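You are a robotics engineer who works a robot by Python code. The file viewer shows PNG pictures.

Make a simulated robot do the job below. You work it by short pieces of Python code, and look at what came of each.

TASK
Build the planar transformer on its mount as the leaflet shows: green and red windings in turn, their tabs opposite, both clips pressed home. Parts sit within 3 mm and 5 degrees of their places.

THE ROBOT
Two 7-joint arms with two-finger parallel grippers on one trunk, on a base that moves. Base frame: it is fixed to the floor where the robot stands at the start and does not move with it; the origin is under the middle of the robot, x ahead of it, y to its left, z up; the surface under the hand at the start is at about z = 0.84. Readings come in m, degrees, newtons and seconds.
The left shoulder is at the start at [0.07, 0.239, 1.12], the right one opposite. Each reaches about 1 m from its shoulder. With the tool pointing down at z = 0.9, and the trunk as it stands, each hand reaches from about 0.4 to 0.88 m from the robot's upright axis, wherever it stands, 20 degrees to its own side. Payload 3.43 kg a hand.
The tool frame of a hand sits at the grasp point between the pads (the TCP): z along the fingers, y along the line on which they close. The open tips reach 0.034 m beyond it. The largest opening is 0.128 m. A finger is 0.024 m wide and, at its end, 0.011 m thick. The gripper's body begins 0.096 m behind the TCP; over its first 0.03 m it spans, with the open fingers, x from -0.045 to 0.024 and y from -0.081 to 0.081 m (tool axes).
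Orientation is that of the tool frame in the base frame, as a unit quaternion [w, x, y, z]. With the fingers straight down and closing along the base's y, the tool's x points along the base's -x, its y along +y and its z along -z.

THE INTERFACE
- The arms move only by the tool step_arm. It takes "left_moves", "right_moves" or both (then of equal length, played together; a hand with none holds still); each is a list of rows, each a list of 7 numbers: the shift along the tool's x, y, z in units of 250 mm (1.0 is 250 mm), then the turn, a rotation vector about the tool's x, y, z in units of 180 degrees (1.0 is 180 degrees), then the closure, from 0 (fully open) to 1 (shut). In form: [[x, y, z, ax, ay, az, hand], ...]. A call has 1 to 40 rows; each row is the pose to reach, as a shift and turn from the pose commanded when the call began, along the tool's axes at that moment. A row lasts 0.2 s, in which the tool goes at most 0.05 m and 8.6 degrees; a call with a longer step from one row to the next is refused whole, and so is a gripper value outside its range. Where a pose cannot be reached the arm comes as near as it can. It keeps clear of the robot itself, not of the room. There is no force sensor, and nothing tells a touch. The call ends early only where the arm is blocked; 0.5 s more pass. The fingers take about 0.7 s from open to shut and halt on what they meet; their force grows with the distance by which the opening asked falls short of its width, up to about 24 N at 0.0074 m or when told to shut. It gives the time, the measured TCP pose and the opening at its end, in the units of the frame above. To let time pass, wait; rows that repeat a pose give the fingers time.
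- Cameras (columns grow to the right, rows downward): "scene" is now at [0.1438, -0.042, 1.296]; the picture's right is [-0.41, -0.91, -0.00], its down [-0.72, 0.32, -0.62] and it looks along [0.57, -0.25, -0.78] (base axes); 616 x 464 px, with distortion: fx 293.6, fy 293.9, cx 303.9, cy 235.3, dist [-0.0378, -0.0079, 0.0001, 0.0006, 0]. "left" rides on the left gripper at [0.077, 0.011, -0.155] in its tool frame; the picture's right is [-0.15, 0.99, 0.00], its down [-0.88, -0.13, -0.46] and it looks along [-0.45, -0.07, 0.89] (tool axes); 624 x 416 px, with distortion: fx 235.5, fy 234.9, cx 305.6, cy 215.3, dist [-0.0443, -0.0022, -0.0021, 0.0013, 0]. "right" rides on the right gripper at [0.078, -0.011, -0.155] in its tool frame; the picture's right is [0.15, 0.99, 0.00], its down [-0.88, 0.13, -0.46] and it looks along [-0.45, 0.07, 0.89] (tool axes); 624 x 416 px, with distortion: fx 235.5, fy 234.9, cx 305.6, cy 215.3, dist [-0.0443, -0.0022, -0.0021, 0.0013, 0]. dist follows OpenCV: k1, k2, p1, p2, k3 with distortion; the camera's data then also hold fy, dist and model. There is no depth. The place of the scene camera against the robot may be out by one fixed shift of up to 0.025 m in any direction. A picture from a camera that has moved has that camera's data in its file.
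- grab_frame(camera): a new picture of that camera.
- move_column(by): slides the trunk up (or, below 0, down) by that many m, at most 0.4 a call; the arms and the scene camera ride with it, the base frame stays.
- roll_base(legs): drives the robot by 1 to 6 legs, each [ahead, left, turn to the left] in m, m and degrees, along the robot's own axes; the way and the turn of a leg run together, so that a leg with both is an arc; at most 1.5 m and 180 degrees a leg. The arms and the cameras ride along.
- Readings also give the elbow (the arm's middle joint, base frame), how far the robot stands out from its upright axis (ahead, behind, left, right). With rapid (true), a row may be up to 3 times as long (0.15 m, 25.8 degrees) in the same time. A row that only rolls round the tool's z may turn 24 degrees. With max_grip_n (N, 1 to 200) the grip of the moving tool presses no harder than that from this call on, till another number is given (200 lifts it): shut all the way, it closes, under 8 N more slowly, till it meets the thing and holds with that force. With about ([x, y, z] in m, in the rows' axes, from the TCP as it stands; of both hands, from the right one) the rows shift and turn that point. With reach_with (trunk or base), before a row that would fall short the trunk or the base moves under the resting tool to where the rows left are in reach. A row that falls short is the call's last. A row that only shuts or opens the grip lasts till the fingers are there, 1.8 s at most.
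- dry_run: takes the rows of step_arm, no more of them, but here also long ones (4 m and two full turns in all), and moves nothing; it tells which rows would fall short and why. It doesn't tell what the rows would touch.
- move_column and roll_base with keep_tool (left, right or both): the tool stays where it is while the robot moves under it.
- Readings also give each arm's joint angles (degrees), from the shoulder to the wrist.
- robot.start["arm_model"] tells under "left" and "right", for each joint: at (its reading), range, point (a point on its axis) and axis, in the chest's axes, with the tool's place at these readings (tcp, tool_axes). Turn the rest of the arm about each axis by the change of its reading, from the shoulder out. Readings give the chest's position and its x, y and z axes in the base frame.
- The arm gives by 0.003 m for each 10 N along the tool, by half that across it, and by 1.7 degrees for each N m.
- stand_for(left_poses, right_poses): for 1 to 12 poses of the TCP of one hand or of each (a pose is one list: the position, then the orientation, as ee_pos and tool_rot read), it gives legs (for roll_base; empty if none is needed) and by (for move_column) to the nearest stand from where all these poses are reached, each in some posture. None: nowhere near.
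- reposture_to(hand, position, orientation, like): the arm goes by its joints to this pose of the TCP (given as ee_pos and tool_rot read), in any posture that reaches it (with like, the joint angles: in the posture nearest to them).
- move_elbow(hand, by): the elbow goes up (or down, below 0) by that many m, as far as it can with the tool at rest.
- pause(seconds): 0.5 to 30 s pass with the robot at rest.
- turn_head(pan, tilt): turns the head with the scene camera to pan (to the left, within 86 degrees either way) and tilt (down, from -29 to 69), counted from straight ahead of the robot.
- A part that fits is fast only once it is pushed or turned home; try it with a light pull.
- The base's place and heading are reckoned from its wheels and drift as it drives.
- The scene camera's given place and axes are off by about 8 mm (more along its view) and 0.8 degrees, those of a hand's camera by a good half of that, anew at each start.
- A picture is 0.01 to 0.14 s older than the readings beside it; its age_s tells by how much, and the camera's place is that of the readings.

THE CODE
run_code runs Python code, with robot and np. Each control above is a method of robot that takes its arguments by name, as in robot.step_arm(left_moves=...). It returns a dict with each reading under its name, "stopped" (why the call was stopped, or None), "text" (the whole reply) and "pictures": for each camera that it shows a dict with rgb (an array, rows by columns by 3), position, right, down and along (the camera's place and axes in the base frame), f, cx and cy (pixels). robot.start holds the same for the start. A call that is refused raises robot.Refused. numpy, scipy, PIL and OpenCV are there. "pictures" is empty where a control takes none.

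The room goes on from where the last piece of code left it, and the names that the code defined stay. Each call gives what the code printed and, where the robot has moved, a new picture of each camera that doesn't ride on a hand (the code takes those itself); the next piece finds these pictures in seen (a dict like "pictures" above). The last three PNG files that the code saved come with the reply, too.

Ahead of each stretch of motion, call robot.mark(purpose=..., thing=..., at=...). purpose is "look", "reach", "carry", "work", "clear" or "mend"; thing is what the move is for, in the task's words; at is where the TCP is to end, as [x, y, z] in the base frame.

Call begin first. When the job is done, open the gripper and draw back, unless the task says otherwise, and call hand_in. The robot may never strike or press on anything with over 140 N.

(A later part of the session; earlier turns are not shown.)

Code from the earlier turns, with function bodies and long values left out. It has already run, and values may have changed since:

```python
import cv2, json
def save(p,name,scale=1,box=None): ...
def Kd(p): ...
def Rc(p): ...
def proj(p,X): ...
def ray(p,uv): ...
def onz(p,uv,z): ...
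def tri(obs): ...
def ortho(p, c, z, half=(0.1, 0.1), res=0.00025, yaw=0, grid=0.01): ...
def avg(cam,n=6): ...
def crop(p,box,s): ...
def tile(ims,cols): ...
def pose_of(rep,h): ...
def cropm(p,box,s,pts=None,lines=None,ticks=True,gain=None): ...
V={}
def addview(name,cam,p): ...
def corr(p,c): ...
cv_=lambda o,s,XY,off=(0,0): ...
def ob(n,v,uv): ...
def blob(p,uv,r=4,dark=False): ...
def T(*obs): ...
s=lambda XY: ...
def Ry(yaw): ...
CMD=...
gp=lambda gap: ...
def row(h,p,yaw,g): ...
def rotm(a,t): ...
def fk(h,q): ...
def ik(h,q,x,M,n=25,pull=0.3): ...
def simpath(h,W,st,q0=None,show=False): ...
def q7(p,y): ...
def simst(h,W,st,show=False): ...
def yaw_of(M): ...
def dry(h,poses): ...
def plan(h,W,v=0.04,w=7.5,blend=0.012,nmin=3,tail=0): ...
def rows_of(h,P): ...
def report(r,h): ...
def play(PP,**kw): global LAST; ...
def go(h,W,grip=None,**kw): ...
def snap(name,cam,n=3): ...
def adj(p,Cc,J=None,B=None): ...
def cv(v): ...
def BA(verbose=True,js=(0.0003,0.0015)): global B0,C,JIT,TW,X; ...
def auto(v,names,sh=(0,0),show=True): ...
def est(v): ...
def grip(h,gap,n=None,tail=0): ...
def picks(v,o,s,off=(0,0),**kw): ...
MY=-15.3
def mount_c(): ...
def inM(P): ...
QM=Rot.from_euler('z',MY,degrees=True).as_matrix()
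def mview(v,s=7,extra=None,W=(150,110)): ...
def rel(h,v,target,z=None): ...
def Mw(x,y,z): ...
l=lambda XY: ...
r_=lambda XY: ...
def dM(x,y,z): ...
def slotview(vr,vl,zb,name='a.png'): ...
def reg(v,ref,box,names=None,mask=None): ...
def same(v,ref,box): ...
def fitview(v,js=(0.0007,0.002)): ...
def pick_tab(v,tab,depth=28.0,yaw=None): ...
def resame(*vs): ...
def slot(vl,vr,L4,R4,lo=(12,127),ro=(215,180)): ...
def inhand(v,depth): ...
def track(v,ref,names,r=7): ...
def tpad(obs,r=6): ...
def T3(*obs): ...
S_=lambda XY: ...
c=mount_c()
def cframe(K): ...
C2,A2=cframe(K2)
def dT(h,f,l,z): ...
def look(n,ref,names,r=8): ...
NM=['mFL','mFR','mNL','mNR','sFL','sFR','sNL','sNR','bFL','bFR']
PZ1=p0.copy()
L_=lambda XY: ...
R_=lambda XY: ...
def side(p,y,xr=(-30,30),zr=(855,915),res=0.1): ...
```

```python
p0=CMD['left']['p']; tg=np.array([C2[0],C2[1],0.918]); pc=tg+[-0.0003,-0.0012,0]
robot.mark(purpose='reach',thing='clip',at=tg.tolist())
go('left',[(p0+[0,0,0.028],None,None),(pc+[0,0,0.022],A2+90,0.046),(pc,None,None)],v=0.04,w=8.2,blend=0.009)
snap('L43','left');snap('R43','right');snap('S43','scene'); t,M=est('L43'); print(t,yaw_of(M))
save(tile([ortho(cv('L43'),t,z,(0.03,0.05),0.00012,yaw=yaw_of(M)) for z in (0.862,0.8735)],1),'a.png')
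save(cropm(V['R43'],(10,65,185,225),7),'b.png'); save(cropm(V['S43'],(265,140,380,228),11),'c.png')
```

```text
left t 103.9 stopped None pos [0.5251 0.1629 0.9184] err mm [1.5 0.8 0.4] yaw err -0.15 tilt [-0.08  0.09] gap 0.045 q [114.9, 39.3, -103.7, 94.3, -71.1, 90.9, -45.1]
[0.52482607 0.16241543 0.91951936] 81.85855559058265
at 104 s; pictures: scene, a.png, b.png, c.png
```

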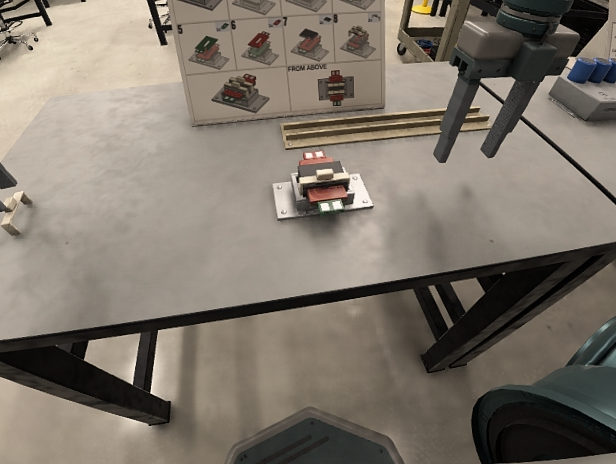

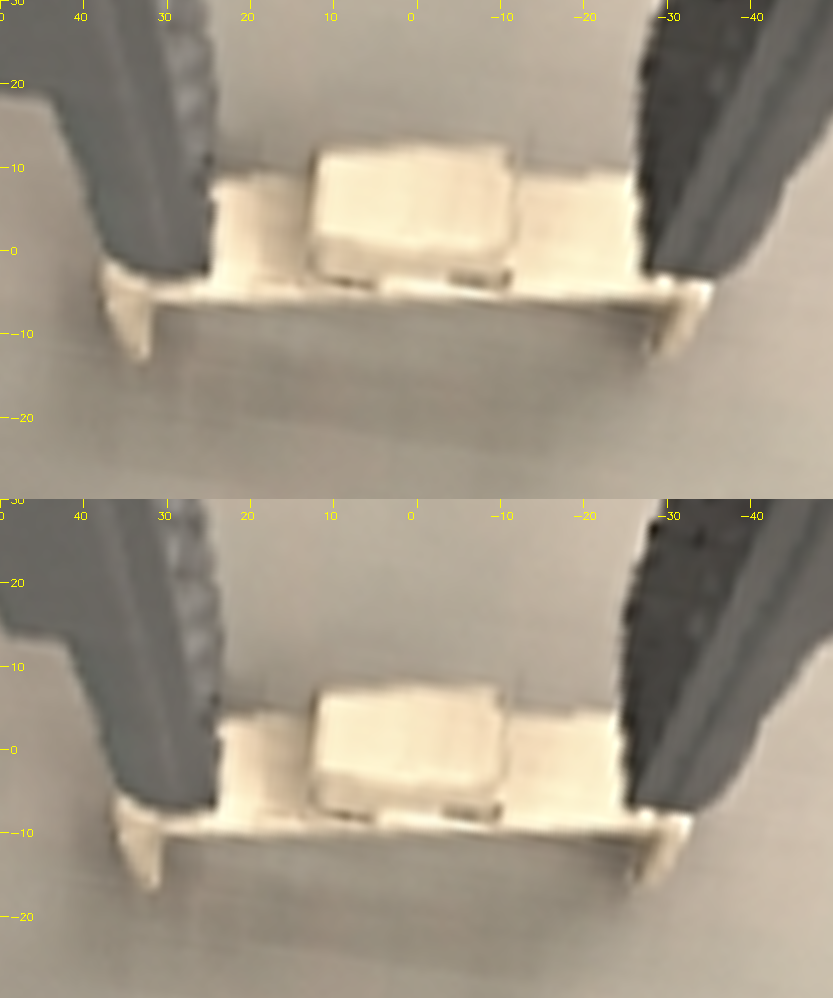

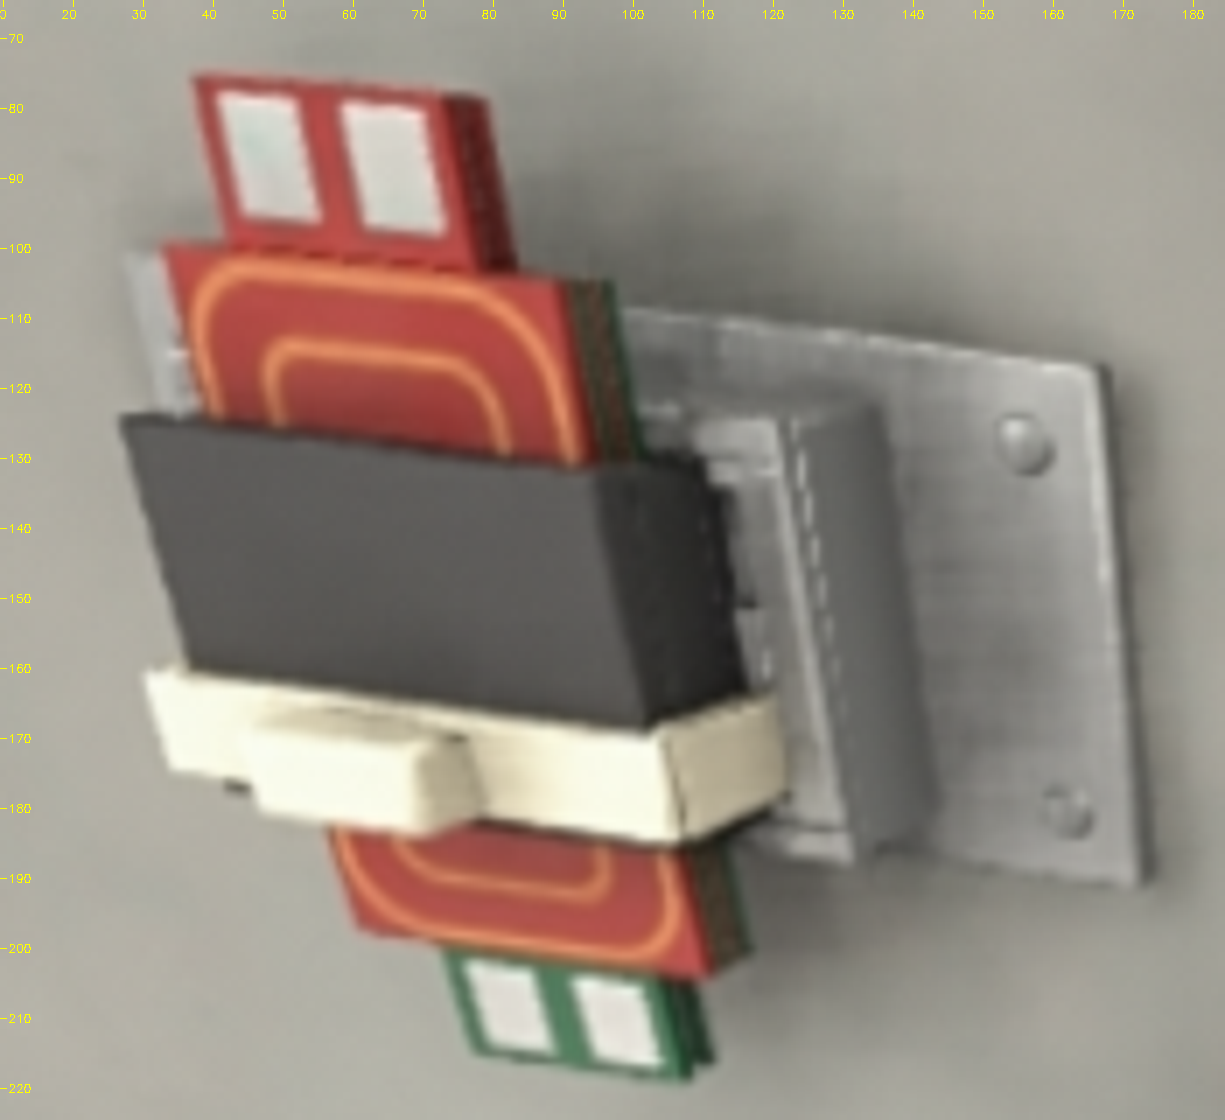

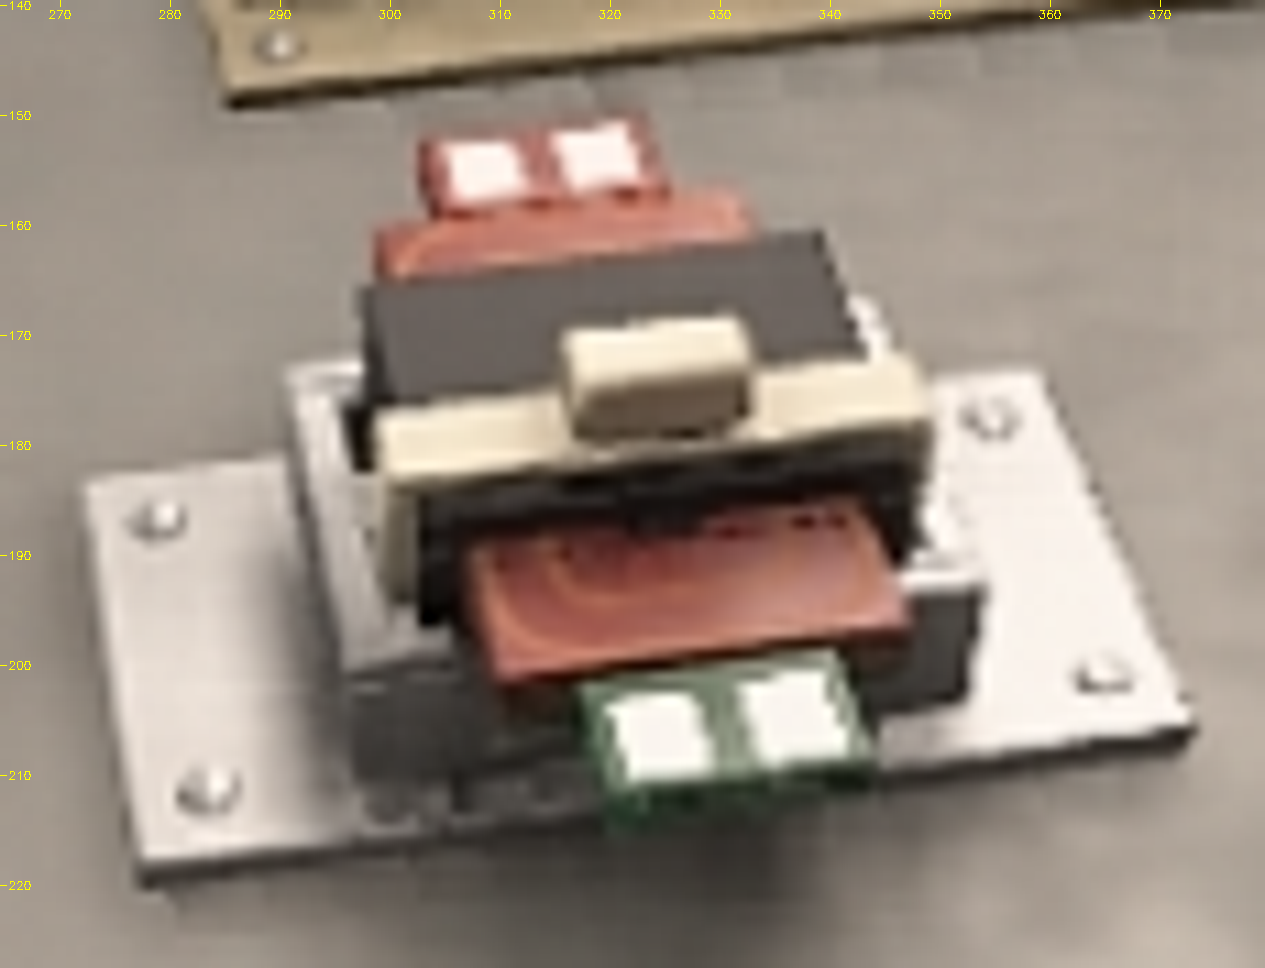

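```python
pc=CMD['left']['p']+dT('left',2.0,0.9,-19.3)
robot.mark(purpose='reach',thing='clip',at=pc.tolist())
go('left',[(pc+[0,0,0.008],None,0.04),(pc,None,None)],v=0.012,blend=0.002)
r=grip('left',0.0,24)
snap('L44','left')
d,cc=reg('L44','L36',(333,170,352,200)); d2,cc2=reg('L44','L36',(262,180,280,208)); print('in hand vs first clip',d,cc,d2,cc2)
if 0.020<r['left_finger_gap']<0.026:
    p0=CMD['left']['p']; pc=PZ1+dM(28.2+0.87*(d[1]+d2[1])/2,0,0); pc[2]=0.950
    robot.mark(purpose='carry',thing='clip',at=pc.tolist())
    go('left',[(p0+[0,0,0.03],None,None),(p0+(pc-p0)*0.3+[0,0,0.052],110,None),(pc+[0,0,0.018],164.8,None),(pc,None,None)],v=0.038,blend=0.009,tail=1)
    t=look(45,'L37',NM)
    save(tile([ortho(cv('L45'),c,z,(0.04,0.05),0.00013,yaw=MY) for z in (0.866,0.885,t[2]-0.061,t[2]-0.037)],2),'c.png')
```

```text
left t 105.3 stopped None pos [0.5233 0.1657 0.8993] err mm [0.3 1.5 0.6] yaw err 0.01 tilt [-0.06  0.25] gap 0.0399 q [113.4, 39.9, -104.2, 95.6, -72.5, 89.6, -44.6]
left t 105.9 stopped None pos [0.5234 0.1654 0.8994] err mm [0.4 1.2 0.7] yaw err 0.17 tilt [-0.06  0.25] gap 0.0228 q [113.4, 39.8, -104.2, 95.5, -72.5, 89.7, -44.5]
in hand vs first clip [ 0.50097656 -1.72200012] 0.944513625927174 [ 0.15365601 -1.17114258] 0.9835343039450257
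left t 109.9 stopped None pos [ 0.3701 -0.2914  0.9503] err mm [0.2 1.6 0.3] yaw err -0.09 tilt [-0.07  0.36] gap 0.0228 q [128.4, -13.8, -106.3, 79.0, -47.1, 76.3, 66.6]
R45 shift [-0.82  0.28] 0.986
mFL mFR mNR sFL sFR bFR L45 jit [ 0.4  0.3 -0.4] [ 0.03 -0.11  0.05] max res px 0.87
tool [ 1.260e+01 -7.000e-01  9.505e+02] 164.8 [-0.04  0.38]
at 110 s; pictures: scene, a.png, b.png, c.png
```

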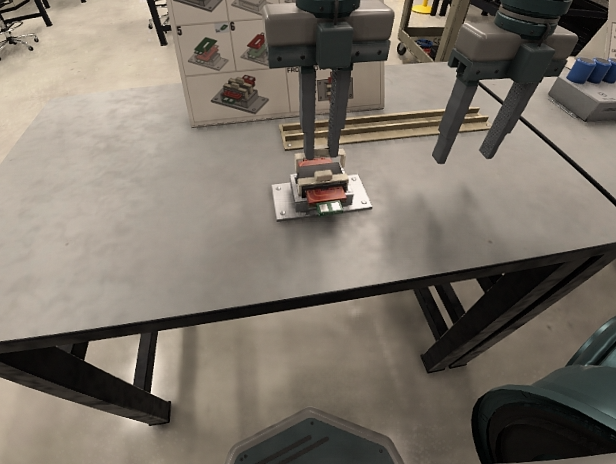

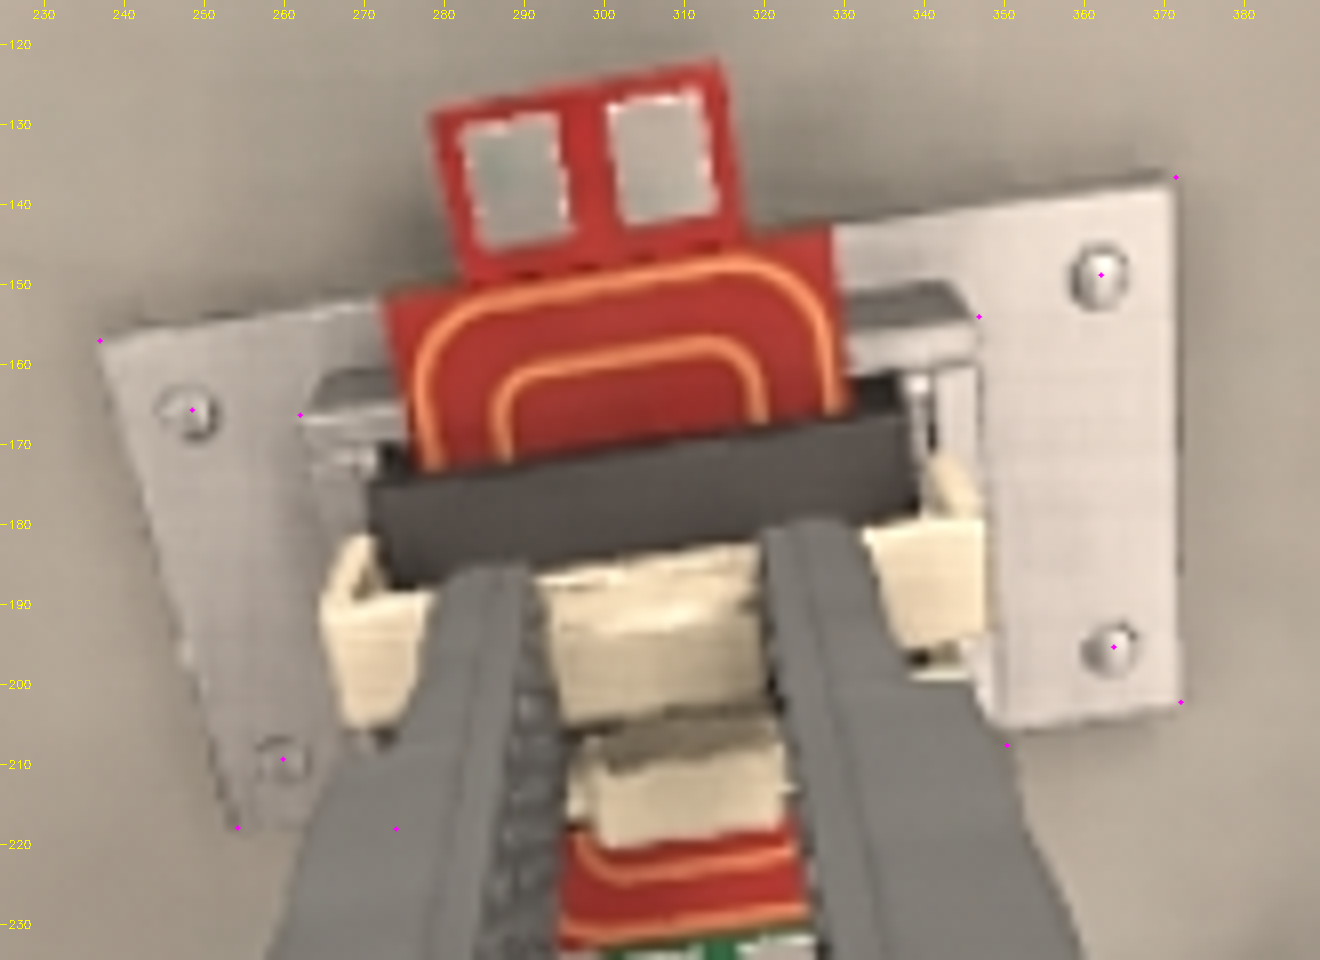

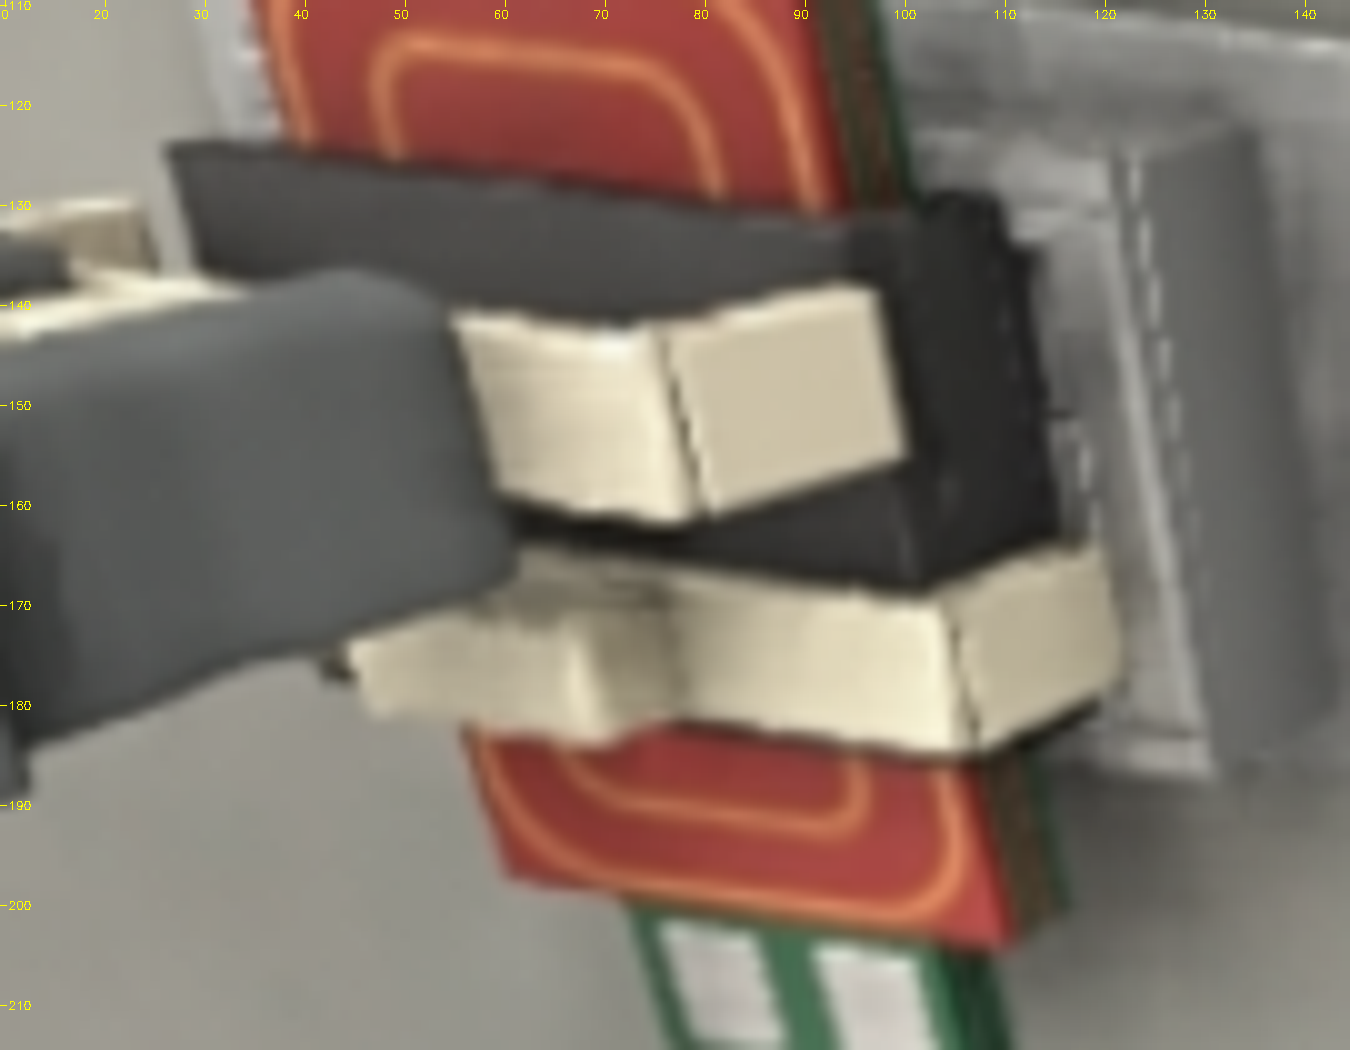

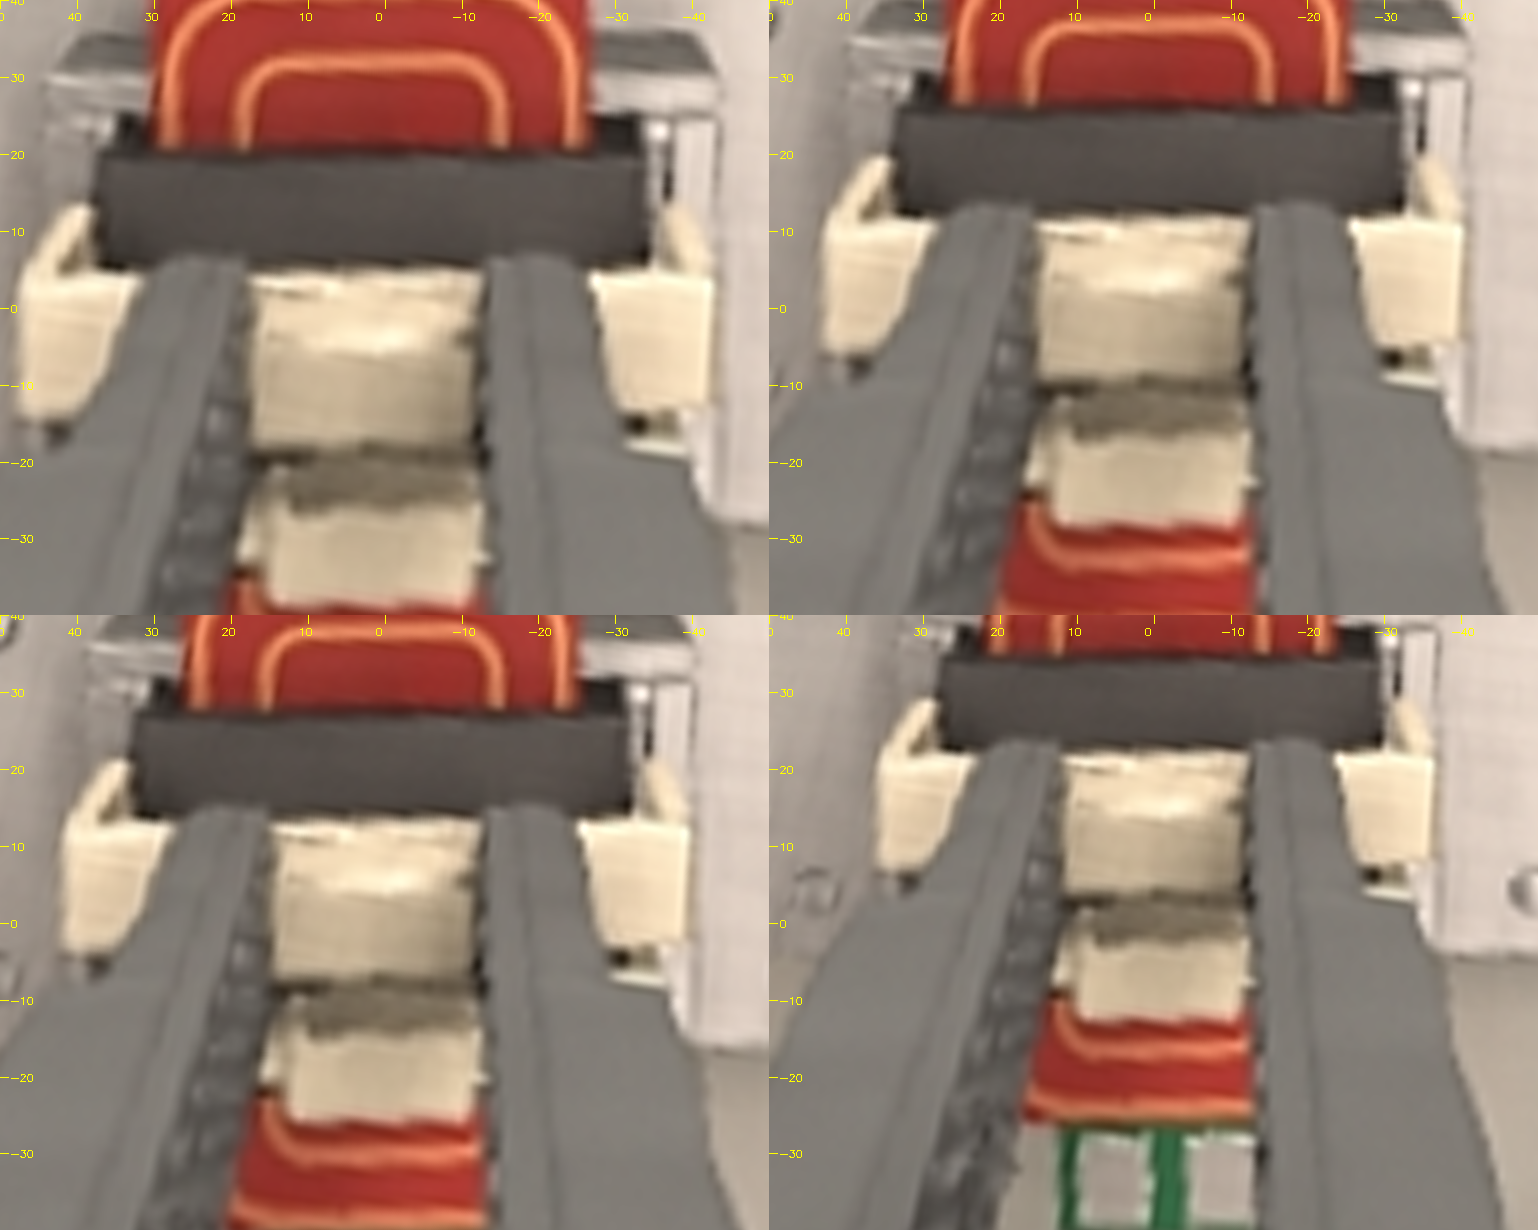

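```python
p0=CMD['left']['p']+dM(0.0,0.5,0)
robot.mark(purpose='carry',thing='clip',at=(p0+[0,0,-0.024]).tolist())
go('left',[(p0+[0,0,-0.0005],None,None),(p0+[0,0,-0.009],None,None)],v=0.0028,blend=0.0003,tail=1)
t=look(46,'L45',['mFL','mFR','mNR','sFL','sFR','bFR'])
same('R46','R34',(105,118,135,150))
save(tile([ortho(cv('L46'),c,t[2]-0.0615,(0.04,0.05),0.00013,yaw=MY),side(cv('R46'),-36,(-30,30),res=0.1)],2),'c.png')
```

```text
left t 111.6 stopped None pos [ 0.3703 -0.2907  0.9407] err mm [ 0.3  1.8 -0.3] yaw err -0.2 tilt [-0.21  0.14] gap 0.0228 q [127.8, -13.6, -106.8, 80.2, -47.7, 75.1, 67.0]
R46 shift [-0.72  0.27] 0.989
mFL mFR mNR sFL sFR bFR L46 jit [0.5 0.7 0.9] [ 0.09 -0.08  0.09] max res px 1.08
tool [1.210e+01 8.000e-01 9.409e+02] 164.76 [-0.2   0.33]
R46 shift [0.19 0.99] 0.961
at 112 s; pictures: scene, a.png, b.png, c.png
```

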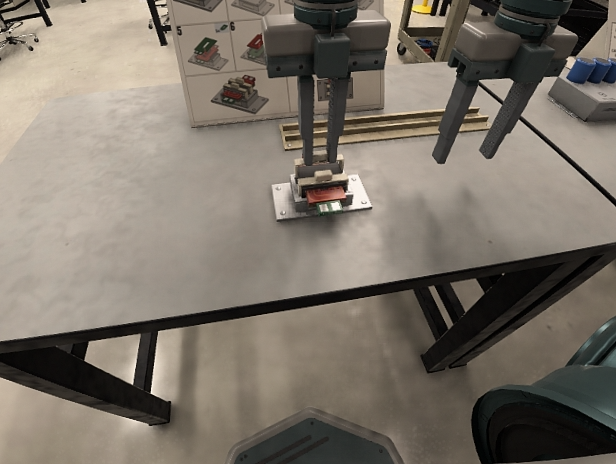

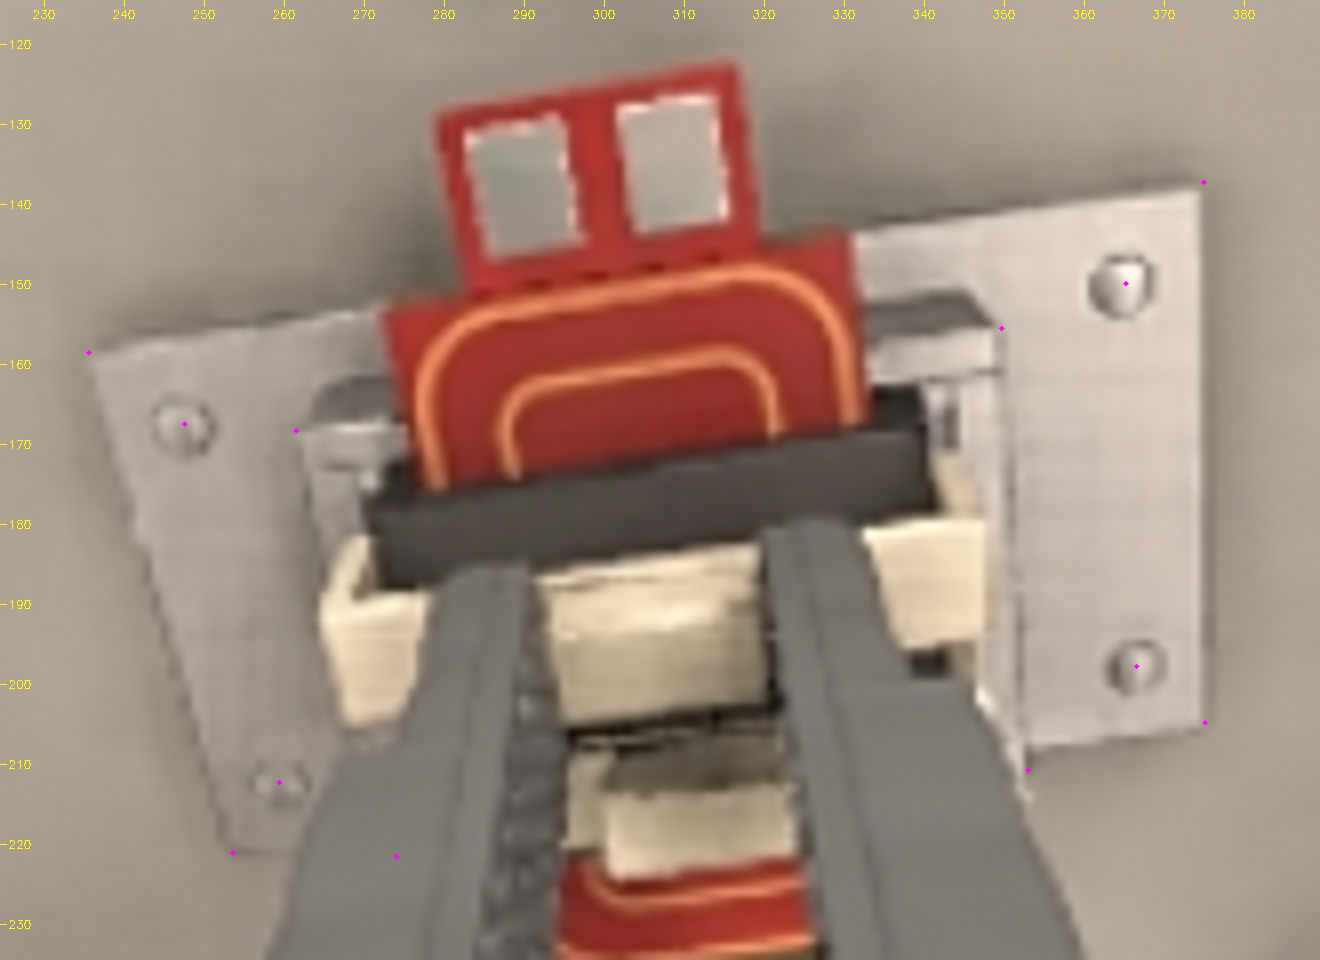

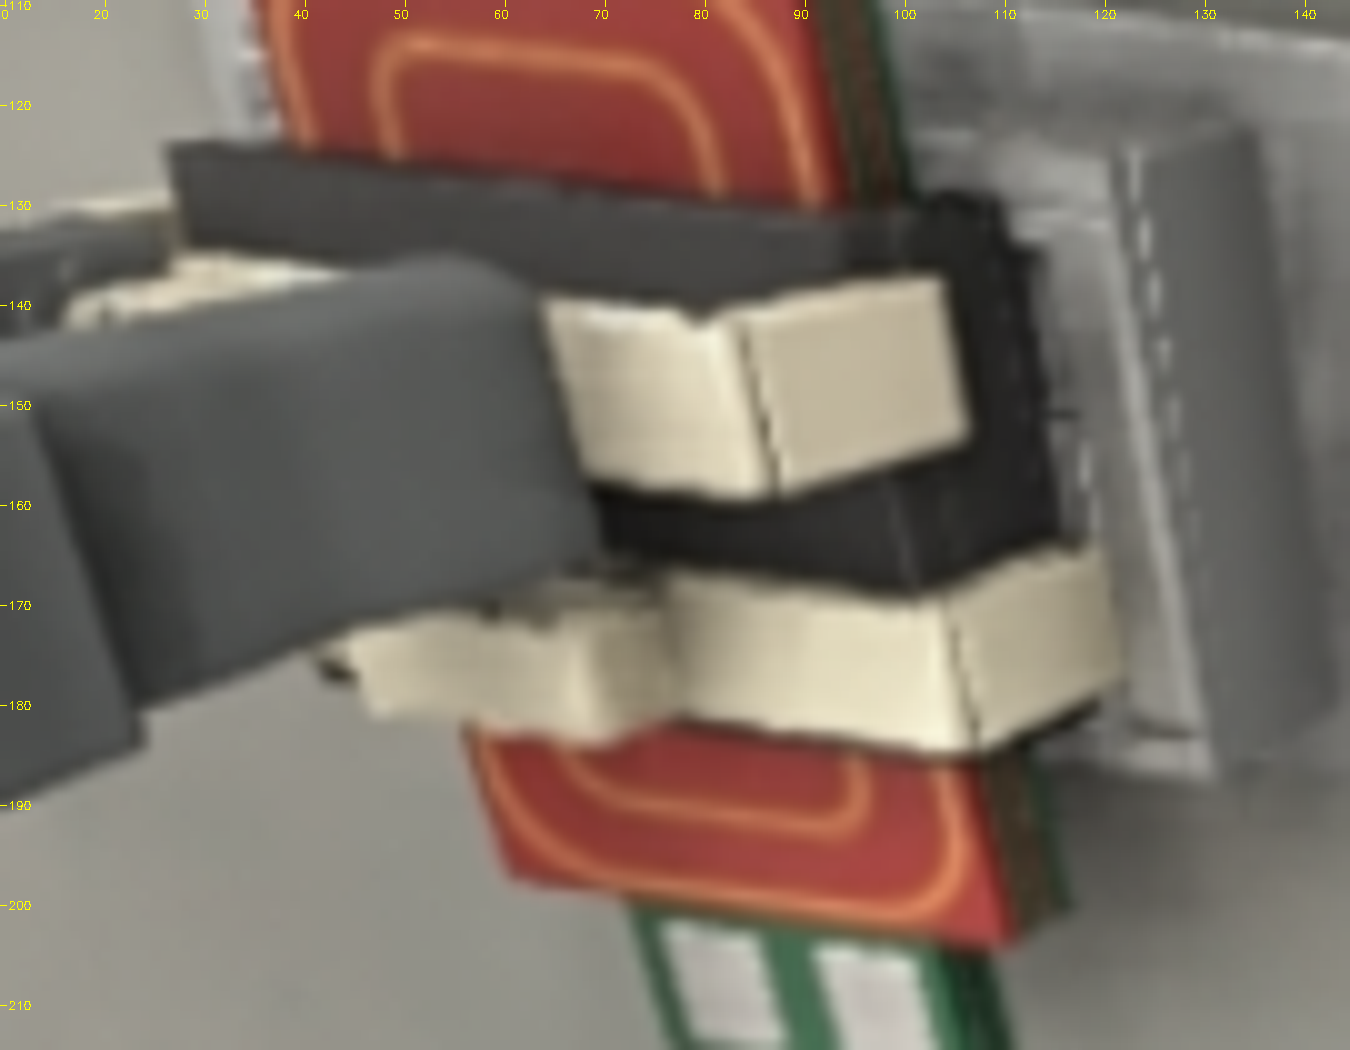

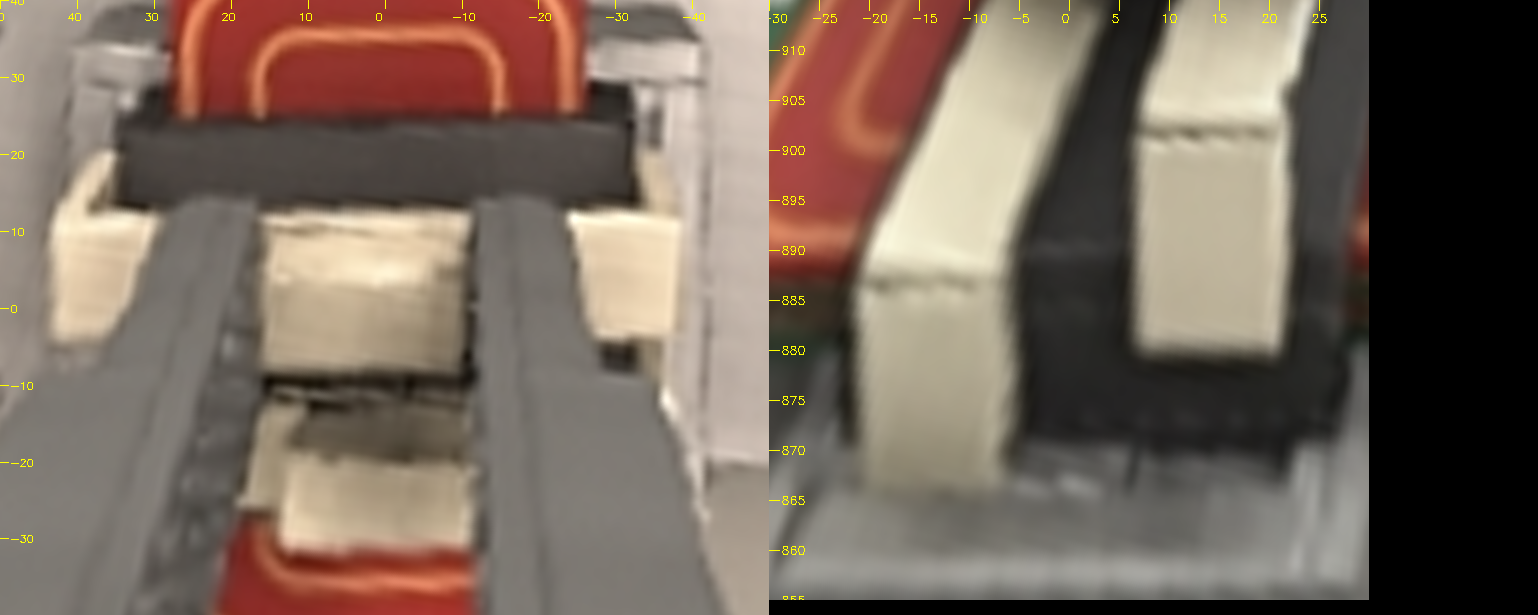

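```python
p0=CMD['left']['p']+dM(0.3,-0.5,0)
r=go('left',[(p0+[0,0,-0.002],None,None),(p0+[0,0,-0.0155],None,None)],v=0.004,blend=0.0005,tail=0)
PZ2=CMD['left']['p'].copy()
robot.mark(purpose='work',thing='clip',at=(PZ2+[0,0,-0.001]).tolist())
r=go('left',[(PZ2+[0,0,-0.0075],None,None)],v=0.003,blend=0.0005,tail=2)
t=look(47,'L45',['mFL','mFR','mNR','sFL','sFR','bFR'])
same('R47','R34',(150,108,180,200))
save(tile([ortho(cv('L47'),c,0.888,(0.04,0.05),0.00013,yaw=MY),side(cv('R47'),-36,(-30,30),res=0.1)],2),'c.png')
```

```text
left t 113.1 stopped None pos [ 0.3695 -0.2918  0.9255] err mm [-0.7  1.3  0. ] yaw err -0.09 tilt [ 0. -0.] gap 0.0228 q [127.0, -13.9, -107.6, 81.2, -48.7, 73.4, 67.8]
left t 114.5 stopped None pos [ 0.3694 -0.2917  0.9254] err mm [-0.8  1.4  7.4] yaw err -0.09 tilt [ 0.1  -0.13] gap 0.0228 q [126.9, -13.9, -107.6, 81.1, -48.7, 73.3, 67.7]
R47 shift [-0.59 -0.47] 0.988
mFL mFR mNR sFL sFR bFR L47 jit [ 1.3 -0.2  0.8] [-0.03 -0.15  0.01] max res px 1.34
tool [ 12.4   0.  926.5] 164.7 [0.13 0.12]
R47 shift [-0.26 -0.46] 0.926
at 115 s; pictures: scene, a.png, b.png, c.png
```

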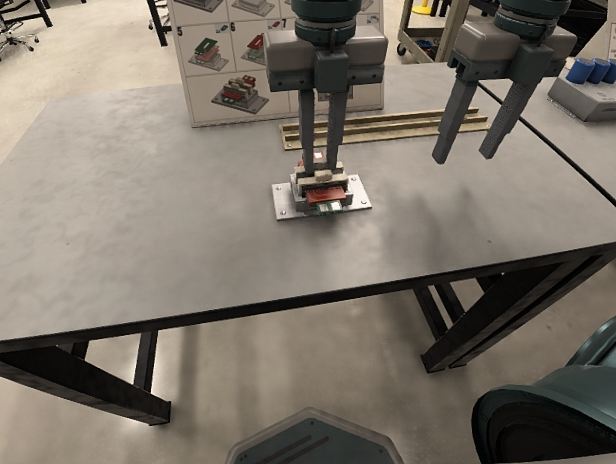

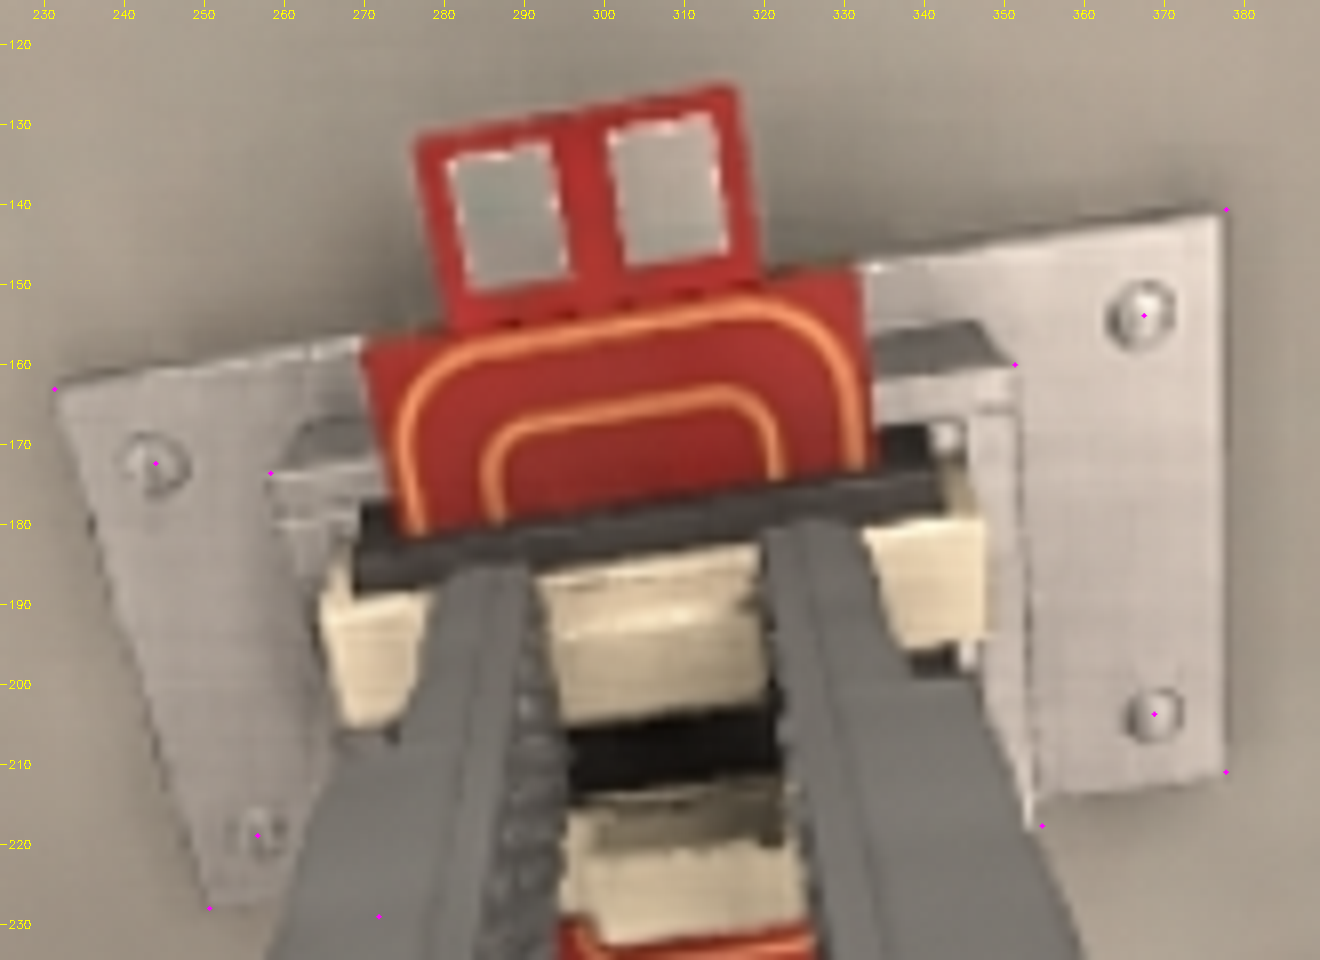

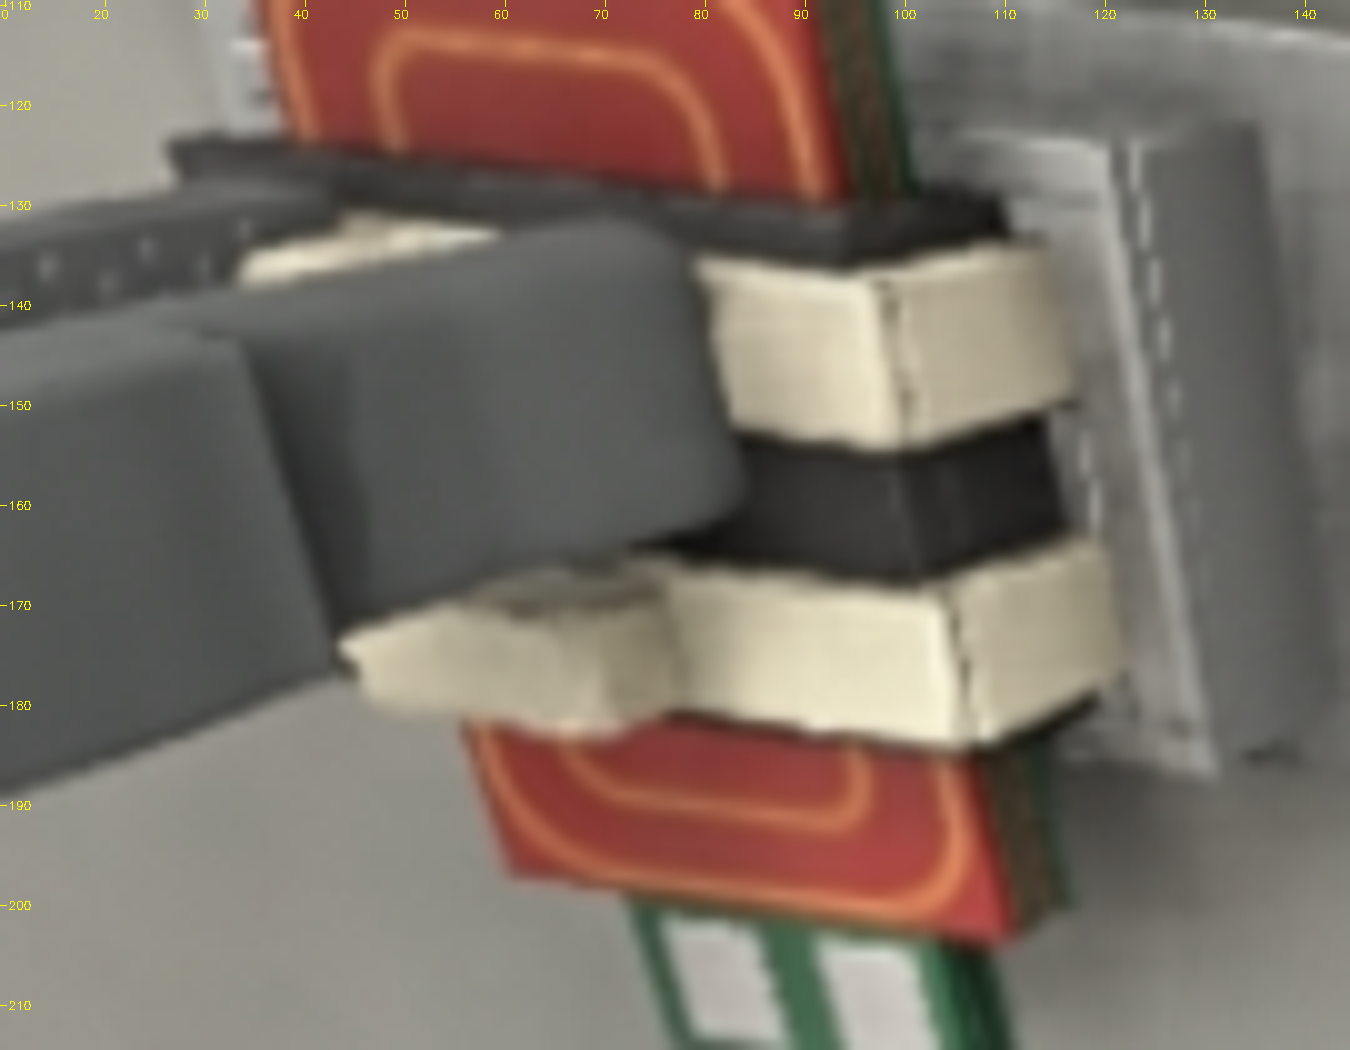

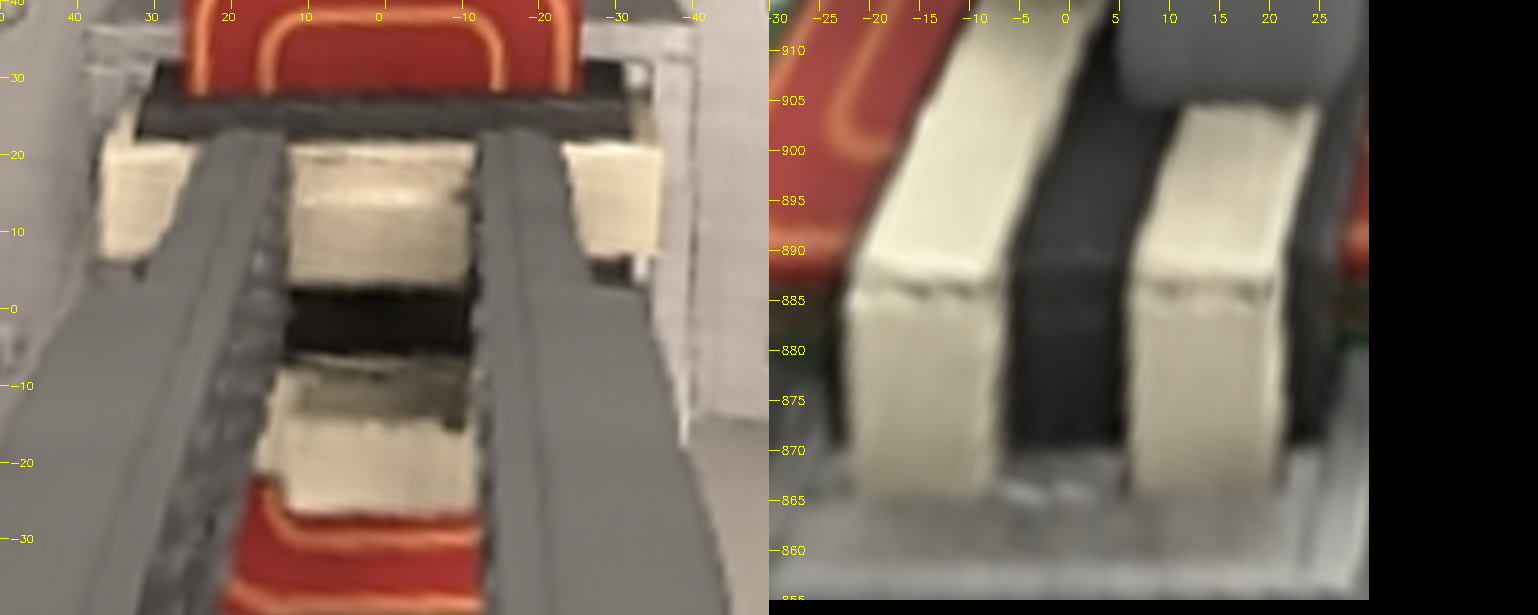

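```python
robot.mark(purpose='work',thing='clip',at=(PZ2+[0,0,0.0005]).tolist())
r=go('left',[(PZ2+[0,0,0.0026],None,None)],v=0.004,blend=0.0005,tail=2)
snap('L48','left'); print('mount shift in hand camera',reg('L48','L47',(355,138,380,165)),reg('L48','L47',(275,125,325,160)))
if r['left_ee_pos'][2]<0.9262:
    robot.mark(purpose='clear',thing='clip',at=CMD['left']['p'].tolist())
    r=grip('left',0.042)
    t=look(49,'L45',['mFL','mFR','mNR','sFL','sFR','bFR'])
    print('after release',reg('L49','L48',(355,138,380,165)),reg('L49','L48',(275,125,325,160)))
```

```text
left t 116.0 stopped None pos [ 0.3695 -0.2918  0.9255] err mm [-0.7  1.3 -2.6] yaw err -0.09 tilt [ 0. -0.] gap 0.0228 q [127.0, -13.7, -107.5, 81.4, -48.7, 73.4, 67.9]
mount shift in hand camera (array([-0.04162598, -0.0589447 ]), 0.998090800162873) (array([-0.05175781, -0.01527405]), 0.9957576770100673)
left t 116.9 stopped None pos [ 0.3702 -0.2918  0.9268] err mm [ 0.   1.3 -1.3] yaw err -0.09 tilt [-0.1   0.13] gap 0.0418 q [127.1, -13.7, -107.4, 81.1, -48.6, 73.7, 67.7]
R49 shift [-0.65  0.42] 0.99
mFL mFR mNR sFL sFR bFR L49 jit [ 0.1 -0.2  0.1] [-0.02 -0.07  0.06] max res px 0.96
tool [1.270e+01 6.000e-01 9.291e+02] 164.82 [0.03 0.16]
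after release (array([-0.00332642, -0.13973999]), 0.9932098483968295) (array([ 0.66506958, -0.21840668]), 0.9827218113105276)
at 117 s; pictures: scene, a.png, b.png
```

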